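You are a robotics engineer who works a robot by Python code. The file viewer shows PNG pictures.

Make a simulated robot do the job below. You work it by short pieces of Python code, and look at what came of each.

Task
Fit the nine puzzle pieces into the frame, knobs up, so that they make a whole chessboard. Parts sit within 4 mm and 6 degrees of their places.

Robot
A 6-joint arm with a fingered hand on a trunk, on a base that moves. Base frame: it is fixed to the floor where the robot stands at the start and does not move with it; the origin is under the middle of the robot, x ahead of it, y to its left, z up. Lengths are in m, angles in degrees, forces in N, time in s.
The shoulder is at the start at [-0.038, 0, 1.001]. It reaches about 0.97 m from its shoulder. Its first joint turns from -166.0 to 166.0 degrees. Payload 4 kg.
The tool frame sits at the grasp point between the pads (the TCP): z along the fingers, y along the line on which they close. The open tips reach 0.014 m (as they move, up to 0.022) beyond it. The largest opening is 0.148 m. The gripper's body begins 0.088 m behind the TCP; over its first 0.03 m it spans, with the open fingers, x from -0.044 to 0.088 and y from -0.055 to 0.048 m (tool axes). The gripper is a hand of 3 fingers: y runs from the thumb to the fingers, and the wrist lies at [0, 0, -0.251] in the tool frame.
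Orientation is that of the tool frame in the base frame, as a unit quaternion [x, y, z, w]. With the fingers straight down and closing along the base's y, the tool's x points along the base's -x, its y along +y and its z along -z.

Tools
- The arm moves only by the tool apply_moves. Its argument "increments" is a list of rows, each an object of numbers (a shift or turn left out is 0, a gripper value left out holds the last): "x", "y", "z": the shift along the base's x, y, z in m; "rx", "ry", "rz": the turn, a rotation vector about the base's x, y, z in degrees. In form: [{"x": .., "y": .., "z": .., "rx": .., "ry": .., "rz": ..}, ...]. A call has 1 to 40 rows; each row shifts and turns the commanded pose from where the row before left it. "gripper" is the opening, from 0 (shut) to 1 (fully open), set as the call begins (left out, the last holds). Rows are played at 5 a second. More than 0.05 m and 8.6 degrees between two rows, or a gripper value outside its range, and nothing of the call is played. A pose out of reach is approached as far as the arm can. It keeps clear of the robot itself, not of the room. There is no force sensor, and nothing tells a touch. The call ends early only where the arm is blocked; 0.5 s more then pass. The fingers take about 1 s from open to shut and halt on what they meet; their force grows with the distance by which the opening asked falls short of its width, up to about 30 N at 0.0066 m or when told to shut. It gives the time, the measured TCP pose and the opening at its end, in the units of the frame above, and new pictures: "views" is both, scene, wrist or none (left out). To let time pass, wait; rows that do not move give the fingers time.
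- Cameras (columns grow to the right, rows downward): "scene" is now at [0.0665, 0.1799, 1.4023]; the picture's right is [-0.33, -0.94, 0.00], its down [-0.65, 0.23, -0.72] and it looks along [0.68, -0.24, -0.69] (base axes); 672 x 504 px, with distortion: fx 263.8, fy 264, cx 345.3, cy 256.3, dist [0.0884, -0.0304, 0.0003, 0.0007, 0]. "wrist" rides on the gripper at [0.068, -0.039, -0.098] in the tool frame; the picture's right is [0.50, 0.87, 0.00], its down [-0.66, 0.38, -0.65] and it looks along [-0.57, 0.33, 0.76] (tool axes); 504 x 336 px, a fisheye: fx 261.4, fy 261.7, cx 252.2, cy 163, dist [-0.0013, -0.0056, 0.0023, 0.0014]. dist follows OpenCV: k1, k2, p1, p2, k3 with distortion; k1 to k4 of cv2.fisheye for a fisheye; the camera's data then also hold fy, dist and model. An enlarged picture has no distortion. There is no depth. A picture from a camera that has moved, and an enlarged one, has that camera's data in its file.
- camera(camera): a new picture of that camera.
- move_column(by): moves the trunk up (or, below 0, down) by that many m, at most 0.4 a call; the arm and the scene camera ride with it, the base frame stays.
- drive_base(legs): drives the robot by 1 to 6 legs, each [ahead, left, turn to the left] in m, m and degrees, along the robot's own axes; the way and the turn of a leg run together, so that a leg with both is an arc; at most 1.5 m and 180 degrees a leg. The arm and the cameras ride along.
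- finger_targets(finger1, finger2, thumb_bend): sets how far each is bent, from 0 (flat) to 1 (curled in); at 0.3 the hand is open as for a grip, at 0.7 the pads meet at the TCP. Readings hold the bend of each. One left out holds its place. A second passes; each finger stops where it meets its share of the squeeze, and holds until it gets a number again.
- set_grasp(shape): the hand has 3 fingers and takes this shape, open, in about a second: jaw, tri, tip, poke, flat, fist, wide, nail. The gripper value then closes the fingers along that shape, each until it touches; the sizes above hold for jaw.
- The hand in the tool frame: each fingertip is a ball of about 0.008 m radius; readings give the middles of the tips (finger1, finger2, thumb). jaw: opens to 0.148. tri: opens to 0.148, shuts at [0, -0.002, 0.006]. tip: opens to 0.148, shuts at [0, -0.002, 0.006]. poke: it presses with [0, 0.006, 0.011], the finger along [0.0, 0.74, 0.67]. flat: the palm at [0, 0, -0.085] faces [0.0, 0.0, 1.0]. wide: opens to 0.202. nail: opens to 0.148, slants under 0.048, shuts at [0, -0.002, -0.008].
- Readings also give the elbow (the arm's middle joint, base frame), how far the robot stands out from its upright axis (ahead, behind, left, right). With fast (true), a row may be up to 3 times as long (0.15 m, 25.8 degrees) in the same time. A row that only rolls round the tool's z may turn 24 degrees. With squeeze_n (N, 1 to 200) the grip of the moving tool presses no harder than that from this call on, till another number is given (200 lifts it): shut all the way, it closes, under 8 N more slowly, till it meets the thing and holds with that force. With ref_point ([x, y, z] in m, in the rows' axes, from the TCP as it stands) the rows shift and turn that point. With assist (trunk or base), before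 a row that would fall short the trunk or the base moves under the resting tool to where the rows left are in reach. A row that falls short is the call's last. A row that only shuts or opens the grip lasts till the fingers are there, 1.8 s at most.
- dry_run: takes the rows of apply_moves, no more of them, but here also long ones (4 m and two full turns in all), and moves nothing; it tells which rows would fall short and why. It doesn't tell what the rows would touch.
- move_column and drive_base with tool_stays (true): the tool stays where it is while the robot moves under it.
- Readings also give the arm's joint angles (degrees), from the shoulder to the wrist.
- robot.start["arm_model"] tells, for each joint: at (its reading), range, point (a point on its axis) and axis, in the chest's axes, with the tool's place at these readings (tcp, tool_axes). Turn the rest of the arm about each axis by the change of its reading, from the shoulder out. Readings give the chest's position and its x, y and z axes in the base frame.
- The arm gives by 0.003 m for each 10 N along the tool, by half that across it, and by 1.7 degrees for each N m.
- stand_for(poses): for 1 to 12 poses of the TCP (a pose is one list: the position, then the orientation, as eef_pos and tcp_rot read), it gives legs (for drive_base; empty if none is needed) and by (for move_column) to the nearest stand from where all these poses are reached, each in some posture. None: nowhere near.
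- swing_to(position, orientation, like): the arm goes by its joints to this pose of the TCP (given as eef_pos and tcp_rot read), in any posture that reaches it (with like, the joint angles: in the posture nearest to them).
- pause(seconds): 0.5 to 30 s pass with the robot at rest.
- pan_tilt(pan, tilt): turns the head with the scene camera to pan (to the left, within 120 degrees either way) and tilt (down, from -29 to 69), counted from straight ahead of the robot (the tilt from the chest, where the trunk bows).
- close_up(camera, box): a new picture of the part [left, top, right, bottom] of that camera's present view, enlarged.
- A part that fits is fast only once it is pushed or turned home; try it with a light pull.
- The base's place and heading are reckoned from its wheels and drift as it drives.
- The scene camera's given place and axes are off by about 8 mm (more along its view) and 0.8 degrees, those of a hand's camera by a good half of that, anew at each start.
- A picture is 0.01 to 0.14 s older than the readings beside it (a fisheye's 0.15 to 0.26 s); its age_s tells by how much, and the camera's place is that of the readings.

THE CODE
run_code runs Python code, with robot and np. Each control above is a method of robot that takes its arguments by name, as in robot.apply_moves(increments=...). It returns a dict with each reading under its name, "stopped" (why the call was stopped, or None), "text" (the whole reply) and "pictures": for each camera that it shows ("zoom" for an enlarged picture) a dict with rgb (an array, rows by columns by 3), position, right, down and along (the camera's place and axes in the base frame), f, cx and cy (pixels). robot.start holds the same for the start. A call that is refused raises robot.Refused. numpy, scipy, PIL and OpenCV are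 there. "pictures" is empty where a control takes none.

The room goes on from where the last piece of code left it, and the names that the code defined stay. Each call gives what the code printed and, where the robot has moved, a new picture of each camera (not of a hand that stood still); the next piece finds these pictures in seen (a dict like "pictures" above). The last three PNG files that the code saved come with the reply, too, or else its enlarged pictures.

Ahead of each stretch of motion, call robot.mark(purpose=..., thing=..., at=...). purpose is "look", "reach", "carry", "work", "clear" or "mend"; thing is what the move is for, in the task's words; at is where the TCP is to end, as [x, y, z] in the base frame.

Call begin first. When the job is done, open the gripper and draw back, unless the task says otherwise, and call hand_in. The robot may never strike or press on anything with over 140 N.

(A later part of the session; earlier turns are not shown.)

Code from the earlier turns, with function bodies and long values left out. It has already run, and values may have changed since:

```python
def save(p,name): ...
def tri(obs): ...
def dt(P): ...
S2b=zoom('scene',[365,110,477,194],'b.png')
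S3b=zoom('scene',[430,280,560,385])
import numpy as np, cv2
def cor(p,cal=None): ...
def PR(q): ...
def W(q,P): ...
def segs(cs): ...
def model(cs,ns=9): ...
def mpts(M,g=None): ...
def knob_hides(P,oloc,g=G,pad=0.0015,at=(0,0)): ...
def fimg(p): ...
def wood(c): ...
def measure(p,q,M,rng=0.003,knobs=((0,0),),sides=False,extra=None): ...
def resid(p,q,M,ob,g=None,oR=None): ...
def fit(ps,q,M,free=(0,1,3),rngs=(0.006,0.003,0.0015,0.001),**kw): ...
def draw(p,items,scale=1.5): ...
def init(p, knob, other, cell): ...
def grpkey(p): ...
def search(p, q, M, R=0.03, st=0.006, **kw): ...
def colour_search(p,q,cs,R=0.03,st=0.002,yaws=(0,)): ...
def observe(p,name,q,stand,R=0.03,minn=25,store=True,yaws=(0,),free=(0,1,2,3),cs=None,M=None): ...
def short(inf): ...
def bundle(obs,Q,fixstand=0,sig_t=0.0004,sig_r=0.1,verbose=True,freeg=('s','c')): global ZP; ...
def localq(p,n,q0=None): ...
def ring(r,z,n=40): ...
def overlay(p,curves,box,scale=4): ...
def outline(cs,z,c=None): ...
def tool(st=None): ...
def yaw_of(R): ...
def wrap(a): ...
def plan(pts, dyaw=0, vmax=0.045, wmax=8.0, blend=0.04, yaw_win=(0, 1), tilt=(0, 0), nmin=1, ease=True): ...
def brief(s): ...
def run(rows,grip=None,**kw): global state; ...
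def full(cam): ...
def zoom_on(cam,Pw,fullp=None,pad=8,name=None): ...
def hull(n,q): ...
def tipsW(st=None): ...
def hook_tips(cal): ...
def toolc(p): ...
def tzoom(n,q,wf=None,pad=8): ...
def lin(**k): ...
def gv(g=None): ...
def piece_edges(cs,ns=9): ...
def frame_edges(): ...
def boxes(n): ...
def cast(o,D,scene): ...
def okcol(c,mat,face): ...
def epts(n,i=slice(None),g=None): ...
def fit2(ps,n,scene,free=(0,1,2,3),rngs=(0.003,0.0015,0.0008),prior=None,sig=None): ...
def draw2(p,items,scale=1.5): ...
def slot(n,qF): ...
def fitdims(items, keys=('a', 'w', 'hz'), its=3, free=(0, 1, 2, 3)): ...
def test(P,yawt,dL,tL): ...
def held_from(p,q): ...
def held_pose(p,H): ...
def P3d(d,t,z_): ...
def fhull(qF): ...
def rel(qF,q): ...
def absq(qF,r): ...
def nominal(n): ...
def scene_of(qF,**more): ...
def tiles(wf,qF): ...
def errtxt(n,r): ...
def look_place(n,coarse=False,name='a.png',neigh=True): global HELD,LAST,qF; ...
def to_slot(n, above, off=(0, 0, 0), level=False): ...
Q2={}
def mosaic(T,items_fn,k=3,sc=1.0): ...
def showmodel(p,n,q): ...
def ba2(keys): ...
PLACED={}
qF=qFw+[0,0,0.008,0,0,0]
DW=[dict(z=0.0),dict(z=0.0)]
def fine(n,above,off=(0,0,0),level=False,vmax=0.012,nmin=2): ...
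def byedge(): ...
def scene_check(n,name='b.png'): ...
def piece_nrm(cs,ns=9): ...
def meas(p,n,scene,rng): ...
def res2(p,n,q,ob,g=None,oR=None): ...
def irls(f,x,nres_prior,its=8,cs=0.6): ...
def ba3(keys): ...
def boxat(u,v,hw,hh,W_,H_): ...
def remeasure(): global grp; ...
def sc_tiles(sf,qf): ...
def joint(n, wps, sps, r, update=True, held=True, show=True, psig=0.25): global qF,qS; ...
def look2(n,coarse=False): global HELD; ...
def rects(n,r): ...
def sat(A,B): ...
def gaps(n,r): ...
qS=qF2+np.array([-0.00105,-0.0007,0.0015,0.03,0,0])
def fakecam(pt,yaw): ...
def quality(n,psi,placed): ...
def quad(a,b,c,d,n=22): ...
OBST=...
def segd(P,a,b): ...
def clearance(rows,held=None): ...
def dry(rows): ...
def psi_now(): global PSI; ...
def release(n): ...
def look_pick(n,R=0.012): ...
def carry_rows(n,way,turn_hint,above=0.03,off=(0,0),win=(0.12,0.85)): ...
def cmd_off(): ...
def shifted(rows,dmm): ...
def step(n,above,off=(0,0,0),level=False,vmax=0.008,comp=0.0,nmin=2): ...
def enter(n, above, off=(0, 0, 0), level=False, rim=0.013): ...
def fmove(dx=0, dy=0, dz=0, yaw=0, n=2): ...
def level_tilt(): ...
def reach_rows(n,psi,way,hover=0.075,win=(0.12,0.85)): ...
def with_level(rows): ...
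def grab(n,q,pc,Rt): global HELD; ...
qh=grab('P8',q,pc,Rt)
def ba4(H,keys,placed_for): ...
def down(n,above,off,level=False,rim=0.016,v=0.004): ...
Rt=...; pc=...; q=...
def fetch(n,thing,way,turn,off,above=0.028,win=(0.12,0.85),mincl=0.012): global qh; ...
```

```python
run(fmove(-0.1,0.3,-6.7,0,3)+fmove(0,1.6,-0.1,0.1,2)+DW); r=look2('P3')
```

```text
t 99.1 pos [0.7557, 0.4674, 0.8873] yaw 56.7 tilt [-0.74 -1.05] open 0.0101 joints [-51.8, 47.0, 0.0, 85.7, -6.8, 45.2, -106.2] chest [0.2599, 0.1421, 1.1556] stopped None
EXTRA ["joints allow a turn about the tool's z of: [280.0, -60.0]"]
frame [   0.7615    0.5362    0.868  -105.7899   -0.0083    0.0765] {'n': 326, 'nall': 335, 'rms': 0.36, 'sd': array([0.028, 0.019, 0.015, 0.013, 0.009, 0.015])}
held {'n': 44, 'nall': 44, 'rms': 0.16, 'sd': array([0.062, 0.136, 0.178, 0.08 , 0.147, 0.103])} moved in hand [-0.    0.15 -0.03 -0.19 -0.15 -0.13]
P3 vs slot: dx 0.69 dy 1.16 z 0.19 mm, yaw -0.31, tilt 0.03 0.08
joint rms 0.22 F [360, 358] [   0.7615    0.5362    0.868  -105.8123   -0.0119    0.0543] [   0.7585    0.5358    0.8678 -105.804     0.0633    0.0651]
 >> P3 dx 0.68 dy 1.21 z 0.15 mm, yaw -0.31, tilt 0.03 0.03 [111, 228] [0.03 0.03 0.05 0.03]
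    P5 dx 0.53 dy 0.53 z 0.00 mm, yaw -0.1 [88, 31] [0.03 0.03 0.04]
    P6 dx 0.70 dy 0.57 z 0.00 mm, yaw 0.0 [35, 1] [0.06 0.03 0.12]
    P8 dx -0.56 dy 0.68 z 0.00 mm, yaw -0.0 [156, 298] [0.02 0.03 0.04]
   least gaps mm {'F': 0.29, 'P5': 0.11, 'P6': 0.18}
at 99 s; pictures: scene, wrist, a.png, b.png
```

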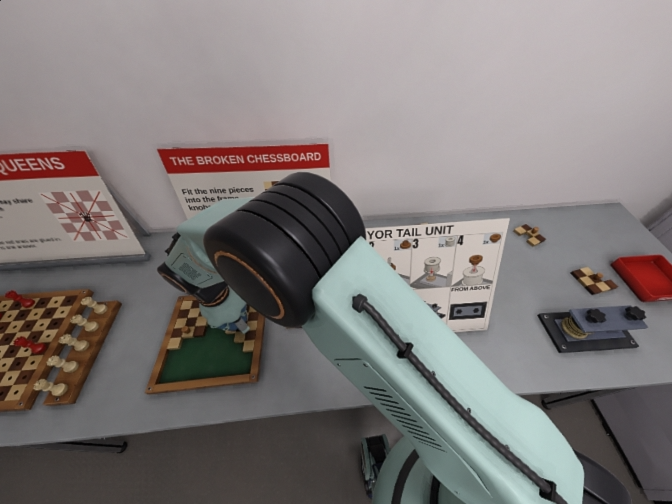

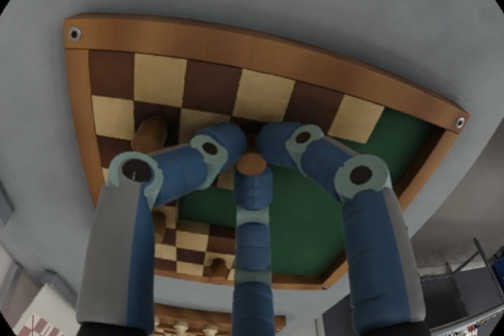

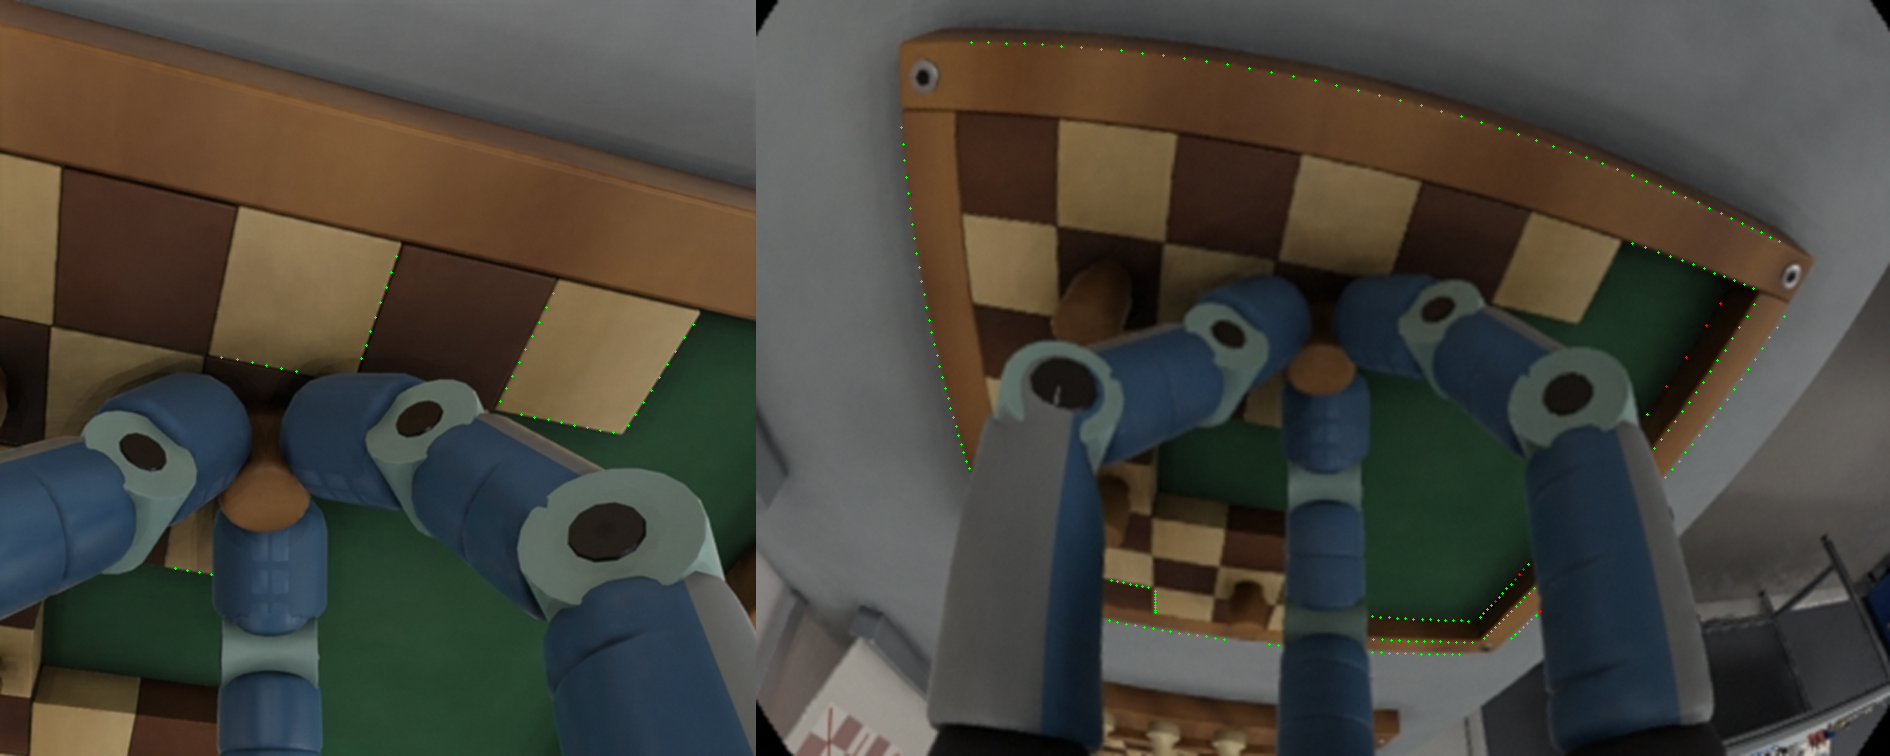

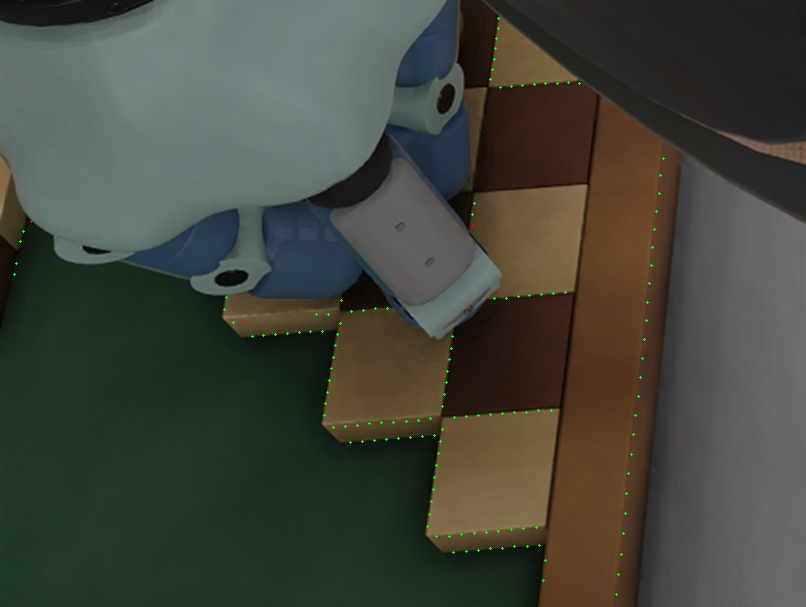

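```python
print('conveyor knob',dt(tri([(cor(S2b),233,190),(cor(S3b),161,193)])[0]),tri([(cor(S2b),233,190),(cor(S3b),161,193)]))
def release(n):
    robot.mark(purpose='clear',thing='puzzle piece',at=[float(x) for x in tool()[0]])
    run([dict(z=0.0)],grip=0.18)
    r=LAST['r'].copy(); r[2]=0; r[4:]=0; PLACED[n]=r
    wf=full('wrist'); T=tiles(wf,qF); sps=sc_tiles(full('scene'),qS)
    joint(None,T,sps,None,psig=0.25); print('   gaps',gaps(n,PLACED[n]))
def goto_piece(n,thing,psi,way,mincl=0.015,win=(0.12,0.85)):
    global q,pc,Rt
    rows=with_level(reach_rows(n,psi,way,win=win)); cl=clearance(rows); ok=dry(rows)
    assert ok and cl>mincl and len(rows)<=38
    robot.mark(purpose='reach',thing=thing,at=[float(x) for x in Q2[n][:3]+[0,0,0.02]])
    run(rows+DW); q,pc,Rt=look_pick(n)
    sps=sc_tiles(full('scene'),qS); joint(None,[],sps,None,update=False); save(zoom_on('scene',fhull(qS),pad=2),'b.png')
release('P3')
goto_piece('P7','puzzle piece (block of seven)',-20,[(0.29,0.58,1.19),(0.37,0.2,1.19),(0.31,-0.16,1.19)])
```

```text
conveyor knob [ 0.141 -0.276] (array([ 0.4345, -0.4083,  0.9516]), [0.0012, 0.0012])
t 100.1 pos [0.7558, 0.4672, 0.8873] yaw 56.7 tilt [-0.74 -1.05] open 0.0272 joints [-51.8, 47.0, 0.0, 85.7, -6.8, 45.2, -106.2] chest [0.2599, 0.142, 1.1556] stopped None
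EXTRA ["joints allow a turn about the tool's z of: [280.0, -60.0]"]
joint rms 0.22 F [383, 331] [   0.7614    0.5362    0.8679 -105.7941   -0.0257    0.0593] [   0.7584    0.5357    0.8679 -105.7967    0.0596    0.0321]
    P5 dx 0.55 dy 0.57 z 0.00 mm, yaw -0.2 [76, 15] [0.03 0.03 0.04]
    P6 dx 0.75 dy 0.64 z 0.00 mm, yaw -0.1 [46, 1] [0.04 0.02 0.08]
    P8 dx -0.57 dy 0.71 z 0.00 mm, yaw -0.0 [120, 285] [0.03 0.02 0.04]
    P3 dx 0.58 dy 1.18 z 0.00 mm, yaw -0.2 [65, 119] [0.02 0.03 0.03]
   gaps {'F': 0.38, 'P5': 0.21, 'P6': 0.16}
rows 31 clear {'card': (0.048, 'tips'), 'conveyor': (0.049, 'hand'), 'tray': (0.078, 'tips')} reach 0.704 yaw_rel 19..33
t 106.8 pos [0.5469, -0.5144, 0.9365] yaw -35.5 tilt [0.03 0.47] open 0.0272 joints [52.5, 63.5, 0.0, 42.0, 4.9, 71.5, -124.5] chest [0.26, 0.142, 1.1556] stopped None
EXTRA ["joints allow a turn about the tool's z of: [290.0, -40.0]"]
P7 at [  0.5495  -0.5101   0.8629 -94.6851   0.       0.    ] was [  0.5504  -0.5131   0.8595 -94.5883   0.       0.    ] 0.92 {'n': 170, 'nall': 173, 'rms': 0.34, 'sd': array([0.024, 0.012, 0.057, 0.022])} tool [ 0.5476 -0.5143  0.9383]
joint rms 0.29 F [0, 416] [   0.7614    0.5362    0.8679 -105.7941    0.        0.    ] [   0.7584    0.5356    0.8681 -105.8022    0.0026    0.0078]
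    P5 dx 0.50 dy 0.41 z 0.00 mm, yaw -0.3 [0, 55] [0.04 0.05 0.07]
    P6 dx 0.70 dy 0.44 z 0.00 mm, yaw 0.0 [0, 157] [0.03 0.02 0.03]
    P8 dx -0.57 dy 0.64 z 0.00 mm, yaw -0.1 [0, 315] [0.02 0.02 0.03]
    P3 dx 0.57 dy 1.14 z 0.00 mm, yaw -0.2 [0, 202] [0.03 0.03 0.03]
at 107 s; pictures: scene, wrist, a.png, b.png
```

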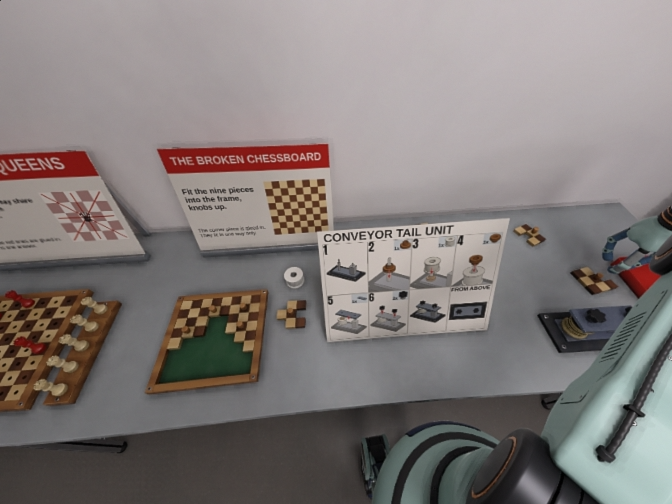

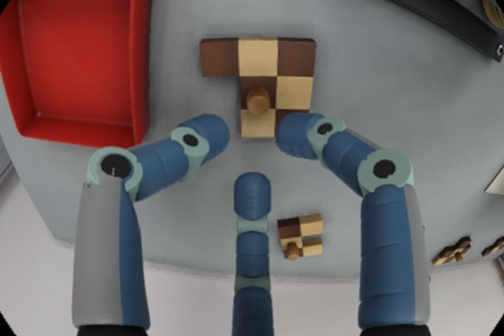

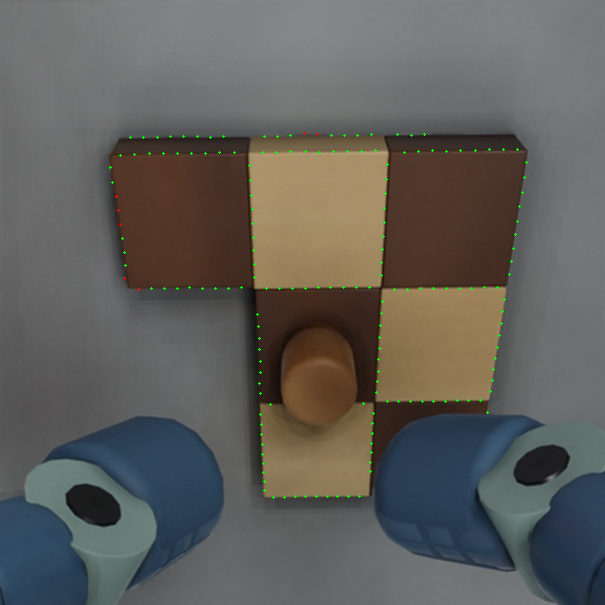

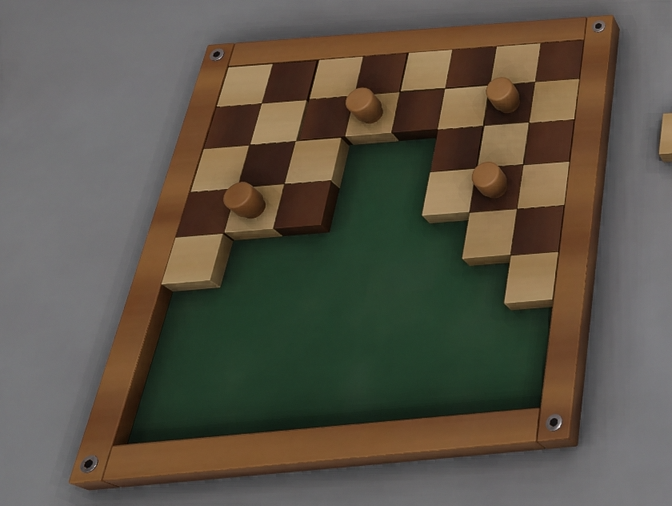

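```python
OBST['conveyor']=np.vstack([quad((0.10,-0.17,0.925),(0.10,-0.32,0.925),(0.18,-0.32,0.925),(0.18,-0.17,0.925),8),quad((0.125,-0.18,0.952),(0.125,-0.295,0.952),(0.16,-0.295,0.952),(0.16,-0.18,0.952),6)])
r=fetch('P7','puzzle piece (block of seven)',[(0.30,-0.17,1.205),(0.37,0.2,1.205),(0.29,0.62,1.205)],-11,(0.0,-0.002))
```

```text
down by [-0.      0.0036 -0.0549]
t 108.1 pos [0.5483, -0.5123, 0.8824] yaw -35.5 tilt [0.03 0.47] open 0.0272 joints [52.1, 67.1, 0.0, 43.8, 5.1, 66.0, -124.6] chest [0.2599, 0.1421, 1.1556] stopped None
EXTRA ["joints allow a turn about the tool's z of: [290.0, -40.0]"]
before closing [0.0001 0.0018 0.0196] 142 0.31
t 109.4 pos [0.5482, -0.5124, 0.8823] yaw -35.5 tilt [0.03 0.47] open 0.0111 joints [52.1, 67.1, 0.0, 43.9, 5.1, 66.0, -124.6] chest [0.2599, 0.142, 1.1555] stopped None
EXTRA ["joints allow a turn about the tool's z of: [290.0, -40.0]"]
[[0.0111, 0.0062, 0.0051], [-0.0105, 0.0066, 0.0052], [-0.0002, -0.0122, 0.0051]]
held [  0.5499  -0.5108   0.8623 -93.9928  -1.2307   0.0246] {'n': 136, 'nall': 137, 'rms': 0.32, 'sd': array([0.018, 0.011, 0.035, 0.026, 0.07 , 0.042])} in tool [-0.0013  0.0011  0.0192]
turn -11.801360337181961 psi at end -31.7308801425867
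rows 33 clear {'card': (0.047, 'piece'), 'conveyor': (0.045, 'hand'), 'tray': (0.043, 'piece')} reach 0.697 yaw_rel -86..33
t 116.7 pos [0.7653, 0.5205, 0.9157] yaw -47.3 tilt [0.15 0.06] open 0.012 joints [-55.5, 49.2, 0.0, 75.8, -6.1, 51.8, 0.4] chest [0.26, 0.142, 1.1556] stopped None
EXTRA ["joints allow a turn about the tool's z of: [170.0, -170.0]"]
[1.1 0.9 0.3]
frame [   0.7635    0.5353    0.8682 -105.7212    0.1247   -0.0617] {'n': 225, 'nall': 225, 'rms': 0.22, 'sd': array([0.052, 0.028, 0.014, 0.012, 0.015, 0.014])}
held {'n': 111, 'nall': 111, 'rms': 0.38, 'sd': array([0.03 , 0.017, 0.069, 0.038, 0.108, 0.115])} moved in hand [-0.36  1.2   1.09  2.41  0.19 -0.51]
P7 vs slot: dx -2.27 dy -4.46 z 29.76 mm, yaw 2.41, tilt 0.50 -2.25
joint rms 0.31 F [248, 242] [   0.7632    0.5352    0.8682 -105.6905    0.151    -0.1529] [   0.7582    0.5357    0.8683 -105.8317   -0.0491    0.1878]
 >> P7 dx -2.36 dy -4.17 z 29.78 mm, yaw 2.33, tilt 0.27 -2.14 [239, 361] [0.03 0.04 0.04 0.02]
    P5 dx 0.61 dy 0.57 z 0.00 mm, yaw -0.2 [23, 2] [0.06 0.17 0.12]
    P6 dx 0.68 dy 0.49 z 0.00 mm, yaw 0.1 [18, 0] [0.06 0.06 0.1 ]
    P8 dx -0.68 dy 0.83 z 0.00 mm, yaw -0.2 [147, 98] [0.03 0.04 0.05]
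    P3 dx 0.66 dy 1.31 z 0.00 mm, yaw -0.1 [146, 122] [0.03 0.04 0.03]
   least gaps mm {'P8': -1.92, 'P3': 2.07}
at 117 s; pictures: scene, wrist, c.png, a.png, b.png
```

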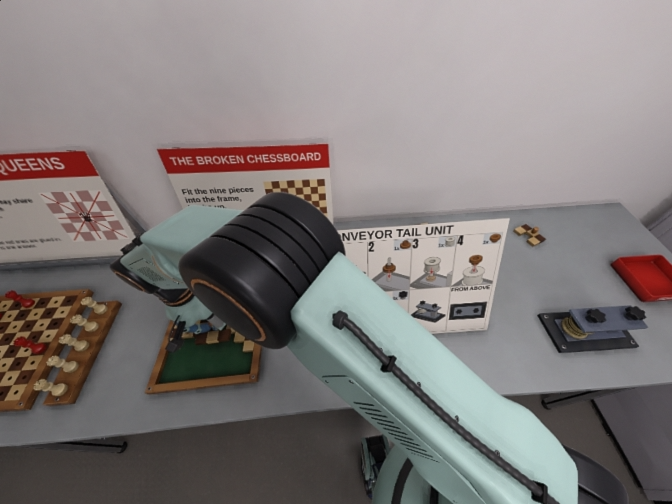

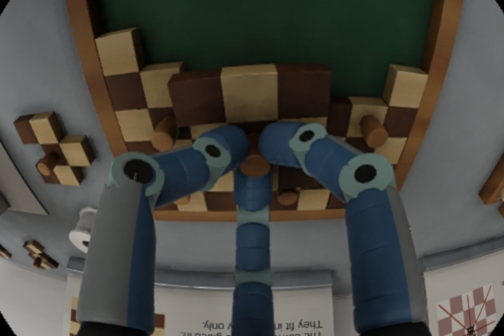

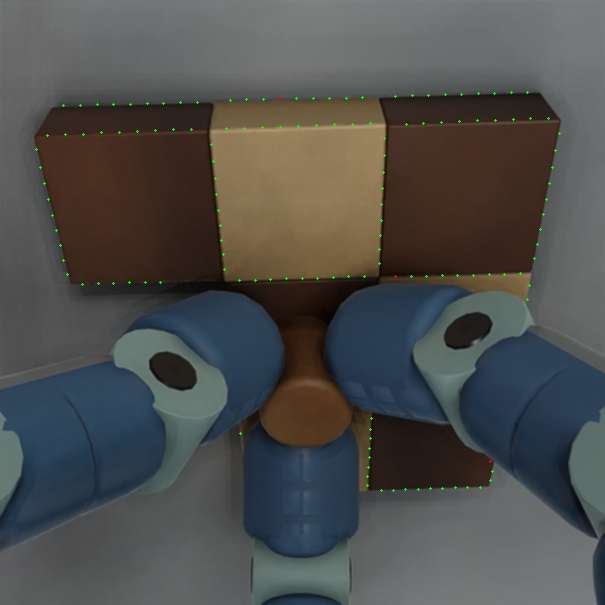

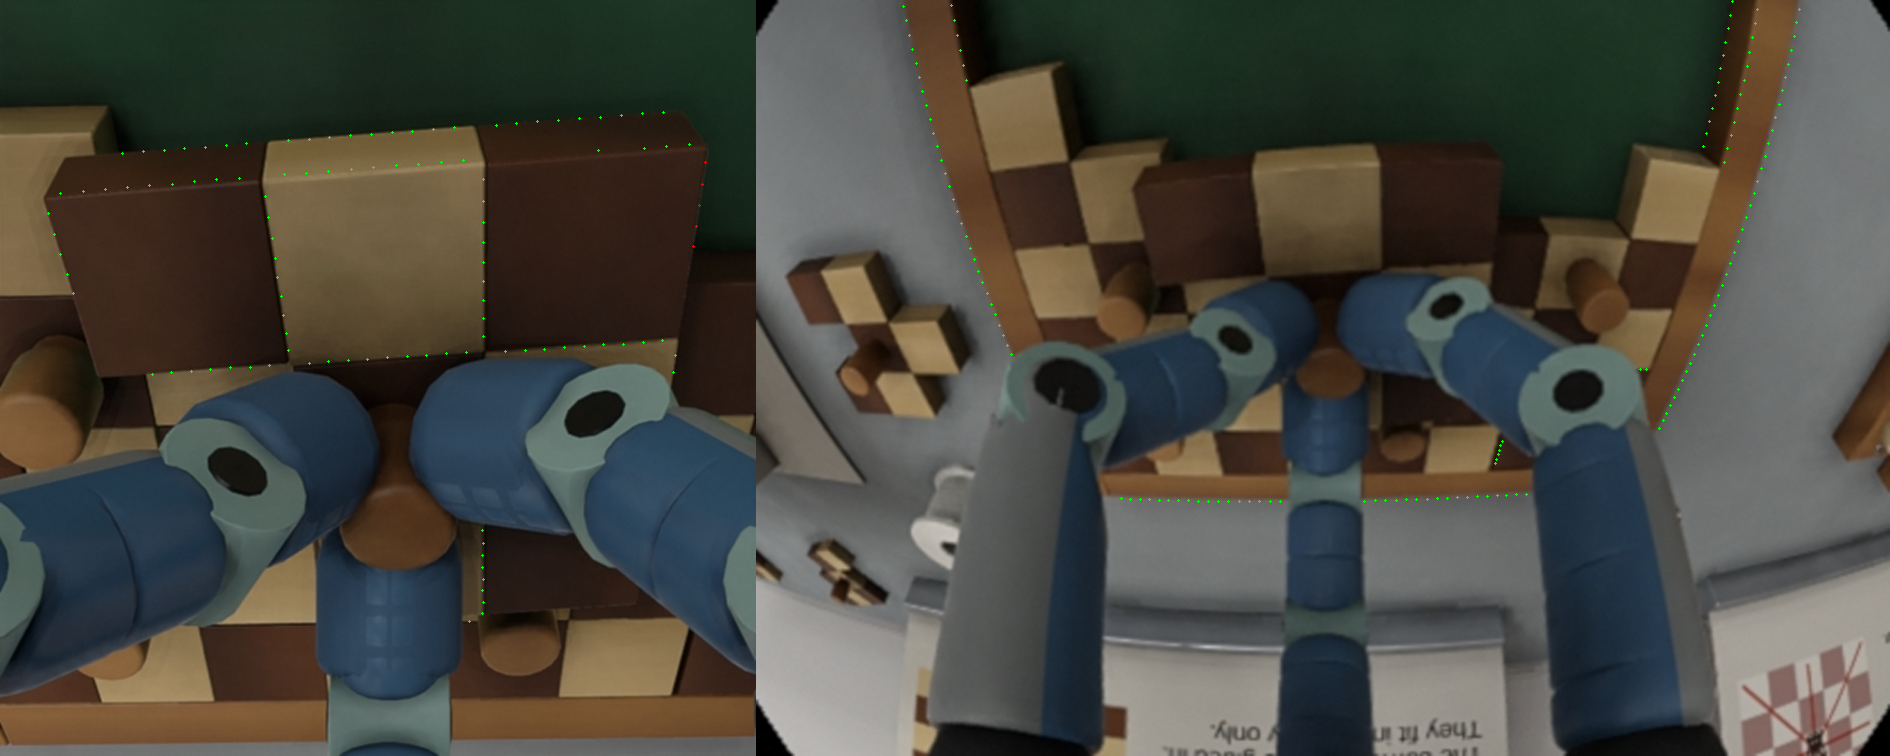

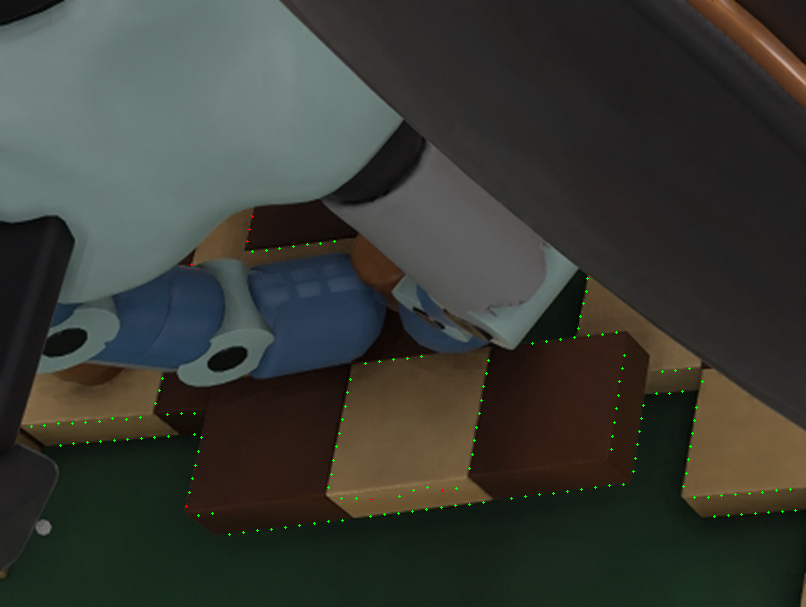

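```python
r=step('P7',0.015,off=(-0.0002,-0.002,0.1),level=True,vmax=0.005)
```

```text
shift mm [  1.45  -3.18 -14.8 ] turn -2.22 [ 2.13 -0.32]
t 118.1 pos [0.7685, 0.5202, 0.9019] yaw -49.5 tilt [0.59 2.38] open 0.0121 joints [-54.4, 49.3, 0.0, 78.3, -4.2, 47.2, 0.3] chest [0.2599, 0.142, 1.1556] stopped None
EXTRA ["joints allow a turn about the tool's z of: [170.0, -170.0]"]
frame [   0.7632    0.5342    0.8667 -105.7267   -0.0169   -0.0475] {'n': 216, 'nall': 216, 'rms': 0.25, 'sd': array([0.048, 0.029, 0.012, 0.012, 0.015, 0.012])}
held {'n': 118, 'nall': 118, 'rms': 0.41, 'sd': array([0.033, 0.018, 0.092, 0.043, 0.127, 0.167])} moved in hand [-0.08  0.24  0.06 -0.49  0.2  -0.23]
P7 vs slot: dx -1.15 dy -1.81 z 15.75 mm, yaw -0.15, tilt 0.18 0.12
joint rms 0.27 F [221, 248] [   0.7631    0.5343    0.8667 -105.7309   -0.0215   -0.069 ] [   0.7584    0.5357    0.8681 -105.8135   -0.0125    0.0372]
 >> P7 dx -1.17 dy -1.66 z 15.38 mm, yaw -0.10, tilt -0.72 0.33 [252, 383] [0.03 0.04 0.04 0.03]
    P5 dx 0.70 dy 0.45 z 0.00 mm, yaw -0.0 [30, 2] [0.06 0.06 0.1 ]
    P6 dx 0.61 dy 0.48 z 0.00 mm, yaw 0.1 [32, 19] [0.04 0.03 0.05]
    P8 dx -0.68 dy 0.70 z 0.00 mm, yaw -0.1 [143, 105] [0.03 0.03 0.04]
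    P3 dx 0.70 dy 1.16 z 0.00 mm, yaw -0.2 [155, 156] [0.03 0.04 0.03]
   least gaps mm {'P6': 2.82, 'P8': 0.4, 'P3': 2.84}
   cmd-meas before [1.1 0.9 0.3] after [-0.4 -2.  -0.6] target [-0.2 -2.   0.1] 15.0
at 118 s; pictures: scene, wrist, a.png, b.png
```

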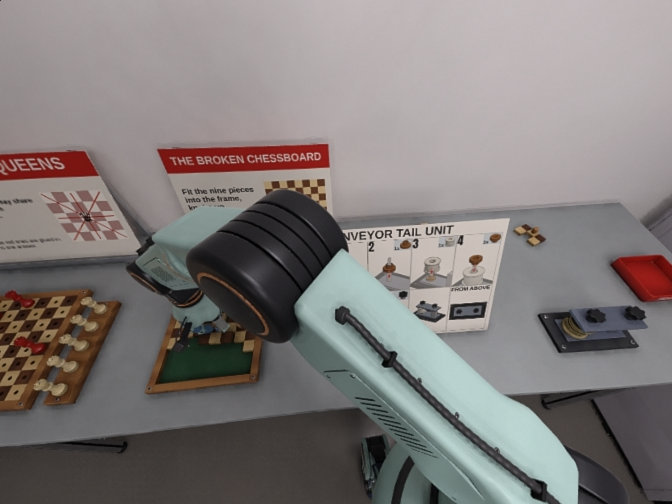

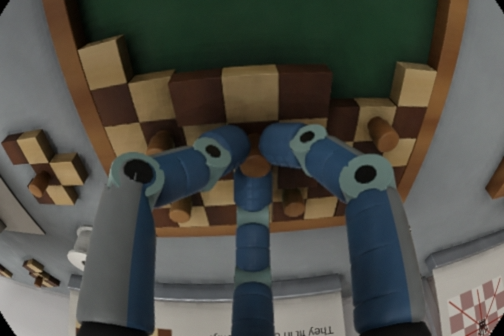

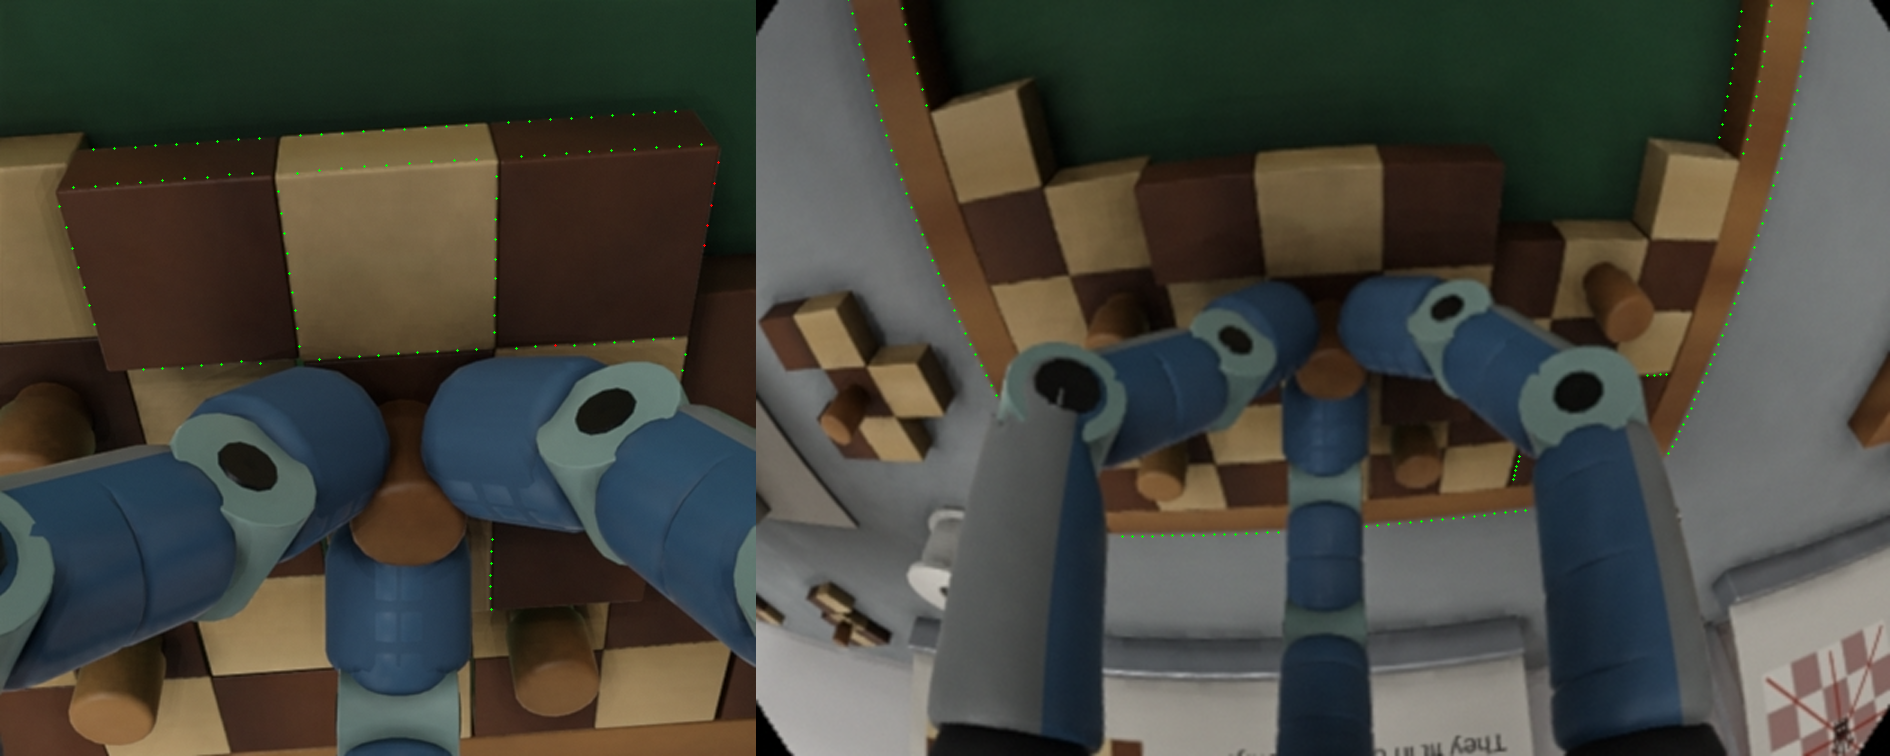

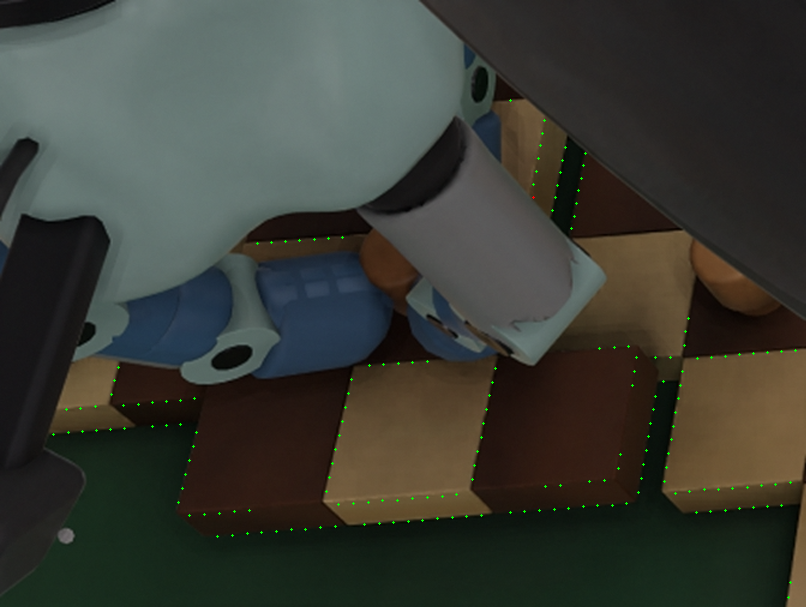

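```python
run(fmove(0.7,0,-2.2,0.1,1)+[dict(z=-0.003)]*4+DW); r=look2('P7')
```

```text
t 119.8 pos [0.7678, 0.5172, 0.8872] yaw -49.5 tilt [0.59 2.38] open 0.0121 joints [-54.2, 50.7, 0.0, 78.3, -4.3, 45.9, 0.2] chest [0.2599, 0.142, 1.1556] stopped None
EXTRA ["joints allow a turn about the tool's z of: [170.0, -170.0]"]
frame [   0.7632    0.5353    0.867  -105.7372    0.078    -0.0055] {'n': 201, 'nall': 202, 'rms': 0.27, 'sd': array([0.046, 0.03 , 0.01 , 0.012, 0.013, 0.011])}
held {'n': 104, 'nall': 104, 'rms': 0.33, 'sd': array([0.038, 0.014, 0.099, 0.037, 0.132, 0.122])} moved in hand [-0.03  0.03  0.38  0.14  1.22 -0.04]
P7 vs slot: dx -0.32 dy -0.90 z 1.23 mm, yaw 0.04, tilt 0.54 0.30
joint rms 0.24 F [202, 256] [   0.7631    0.5353    0.867  -105.7467    0.085    -0.0216] [   0.7582    0.5355    0.8683 -105.8087   -0.0103    0.0693]
 >> P7 dx -0.33 dy -0.76 z 0.93 mm, yaw 0.05, tilt 0.21 0.49 [221, 331] [0.03 0.04 0.06 0.03]
    P5 dx 0.76 dy 0.37 z 0.00 mm, yaw -0.0 [39, 2] [0.04 0.05 0.07]
    P6 dx 0.68 dy 0.45 z 0.00 mm, yaw 0.1 [73, 0] [0.03 0.04 0.04]
    P8 dx -0.65 dy 0.65 z 0.00 mm, yaw -0.2 [158, 110] [0.03 0.04 0.03]
    P3 dx 0.71 dy 1.14 z 0.00 mm, yaw -0.2 [159, 150] [0.03 0.04 0.03]
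   least gaps mm {'P6': 1.75, 'P8': 1.05, 'P3': 1.97}
at 120 s; pictures: scene, wrist, a.png, b.png
```

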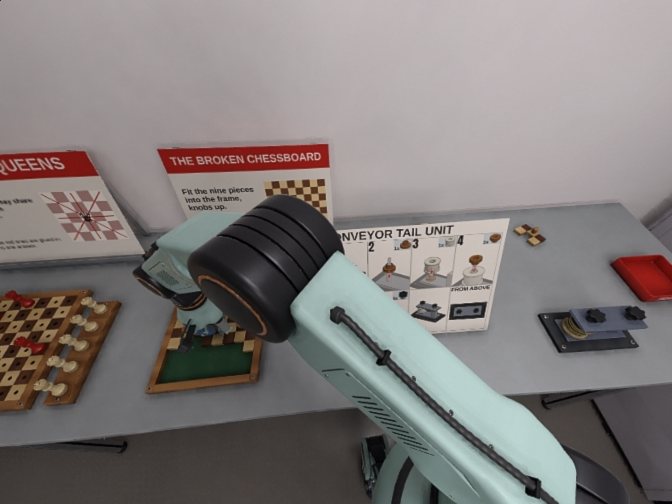

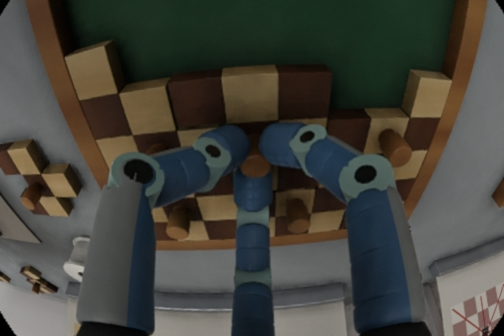

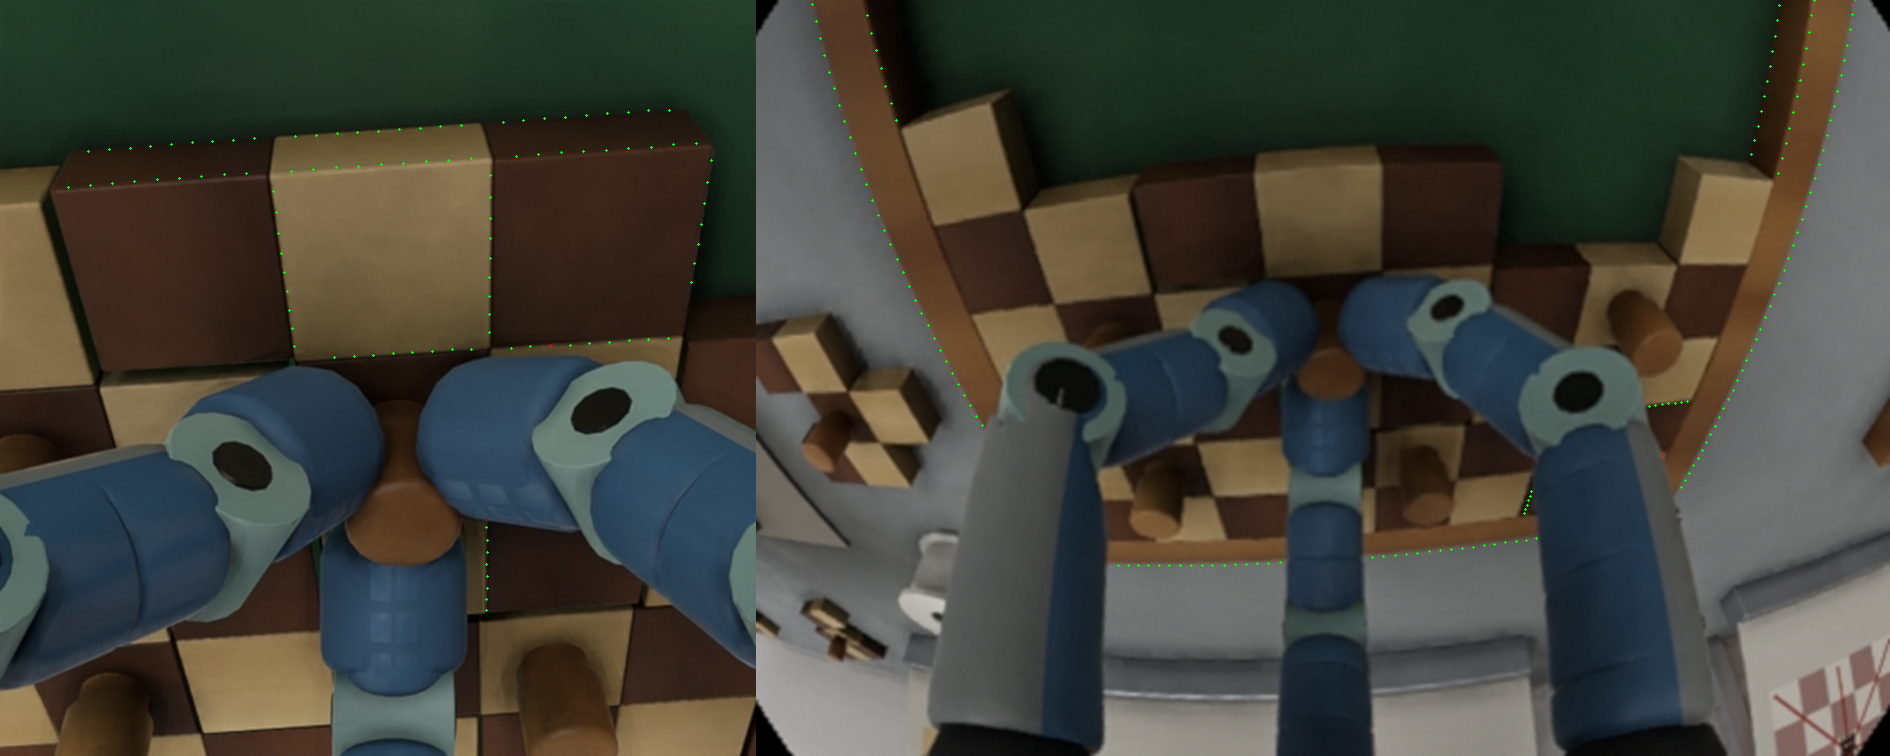

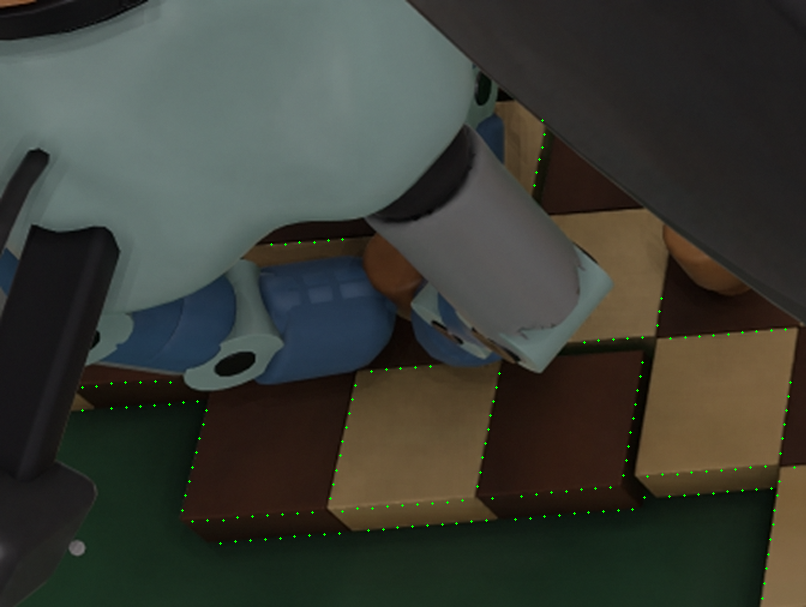

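```python
run(fmove(0.7,1.8,-0.6,0,3)+DW); r=look2('P7')
assert r[2]<0.0015
release('P7')
rows=with_level(reach_rows('P2',-90,[(0.31,0.62,1.19),(0.44,0.17,1.19)])); cl=clearance(rows); print(dry(rows))
clearance(rows+[dict(z=-0.028)]*2)
```

```text
t 120.9 pos [0.7685, 0.517, 0.8875] yaw -49.5 tilt [0.59 2.38] open 0.012 joints [-54.1, 50.7, 0.0, 78.2, -4.3, 45.9, 0.1] chest [0.2599, 0.142, 1.1556] stopped None
EXTRA ["joints allow a turn about the tool's z of: [170.0, -170.0]"]
frame [   0.7626    0.5322    0.8678 -105.8914    0.0761   -0.0049] {'n': 188, 'nall': 188, 'rms': 0.24, 'sd': array([0.047, 0.031, 0.011, 0.012, 0.014, 0.011])}
held {'n': 104, 'nall': 104, 'rms': 0.34, 'sd': array([0.038, 0.015, 0.097, 0.039, 0.133, 0.126])} moved in hand [ 0.   -0.17  0.27  0.16  0.39 -0.06]
P7 vs slot: dx -0.27 dy 0.11 z 1.25 mm, yaw 0.20, tilt 0.62 0.46
joint rms 0.24 F [188, 259] [   0.7626    0.5322    0.8678 -105.9032    0.0752   -0.0212] [   0.7584    0.5357    0.868  -105.7994    0.0045    0.0736]
 >> P7 dx -0.26 dy 0.27 z 0.91 mm, yaw 0.22, tilt 0.32 0.68 [221, 330] [0.03 0.04 0.06 0.03]
    P5 dx 0.76 dy 0.35 z 0.00 mm, yaw 0.0 [42, 3] [0.04 0.05 0.07]
    P6 dx 0.69 dy 0.46 z 0.00 mm, yaw 0.1 [72, 0] [0.03 0.04 0.04]
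    P8 dx -0.64 dy 0.67 z 0.00 mm, yaw -0.2 [159, 114] [0.03 0.04 0.03]
    P3 dx 0.72 dy 1.15 z 0.00 mm, yaw -0.2 [164, 157] [0.03 0.04 0.03]
   least gaps mm {'P6': 1.15, 'P8': 0.95, 'P3': 1.53}
t 122.1 pos [0.7684, 0.517, 0.8875] yaw -49.5 tilt [0.59 2.38] open 0.0266 joints [-54.1, 50.7, 0.0, 78.2, -4.3, 45.9, 0.1] chest [0.2599, 0.142, 1.1556] stopped None
EXTRA ["joints allow a turn about the tool's z of: [170.0, -170.0]"]
joint rms 0.24 F [201, 258] [   0.7626    0.5323    0.8678 -105.9002    0.0809   -0.03  ] [   0.7583    0.5356    0.8681 -105.8029    0.0133    0.0472]
    P5 dx 0.74 dy 0.34 z 0.00 mm, yaw -0.0 [50, 2] [0.03 0.05 0.05]
    P6 dx 0.68 dy 0.48 z 0.00 mm, yaw 0.1 [46, 0] [0.03 0.04 0.04]
    P8 dx -0.63 dy 0.69 z 0.00 mm, yaw -0.2 [145, 64] [0.03 0.04 0.04]
    P3 dx 0.70 dy 1.19 z 0.00 mm, yaw -0.1 [135, 99] [0.03 0.04 0.04]
    P7 dx -0.07 dy 0.27 z 0.00 mm, yaw 0.5 [112, 232] [0.03 0.04 0.02]
   gaps {'P6': 1.17, 'P8': 1.04, 'P3': 1.11}
rows 24 clear {'card': (0.065, 'tips'), 'wall': (0.029, 'fore')} reach 0.665 yaw_rel -90..-79
True
rows 26 clear {'card': (0.048, 'fore'), 'wall': (0.029, 'fore')} reach 0.665 yaw_rel -90..-79
at 122 s; pictures: scene, wrist, a.png, b.png
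```

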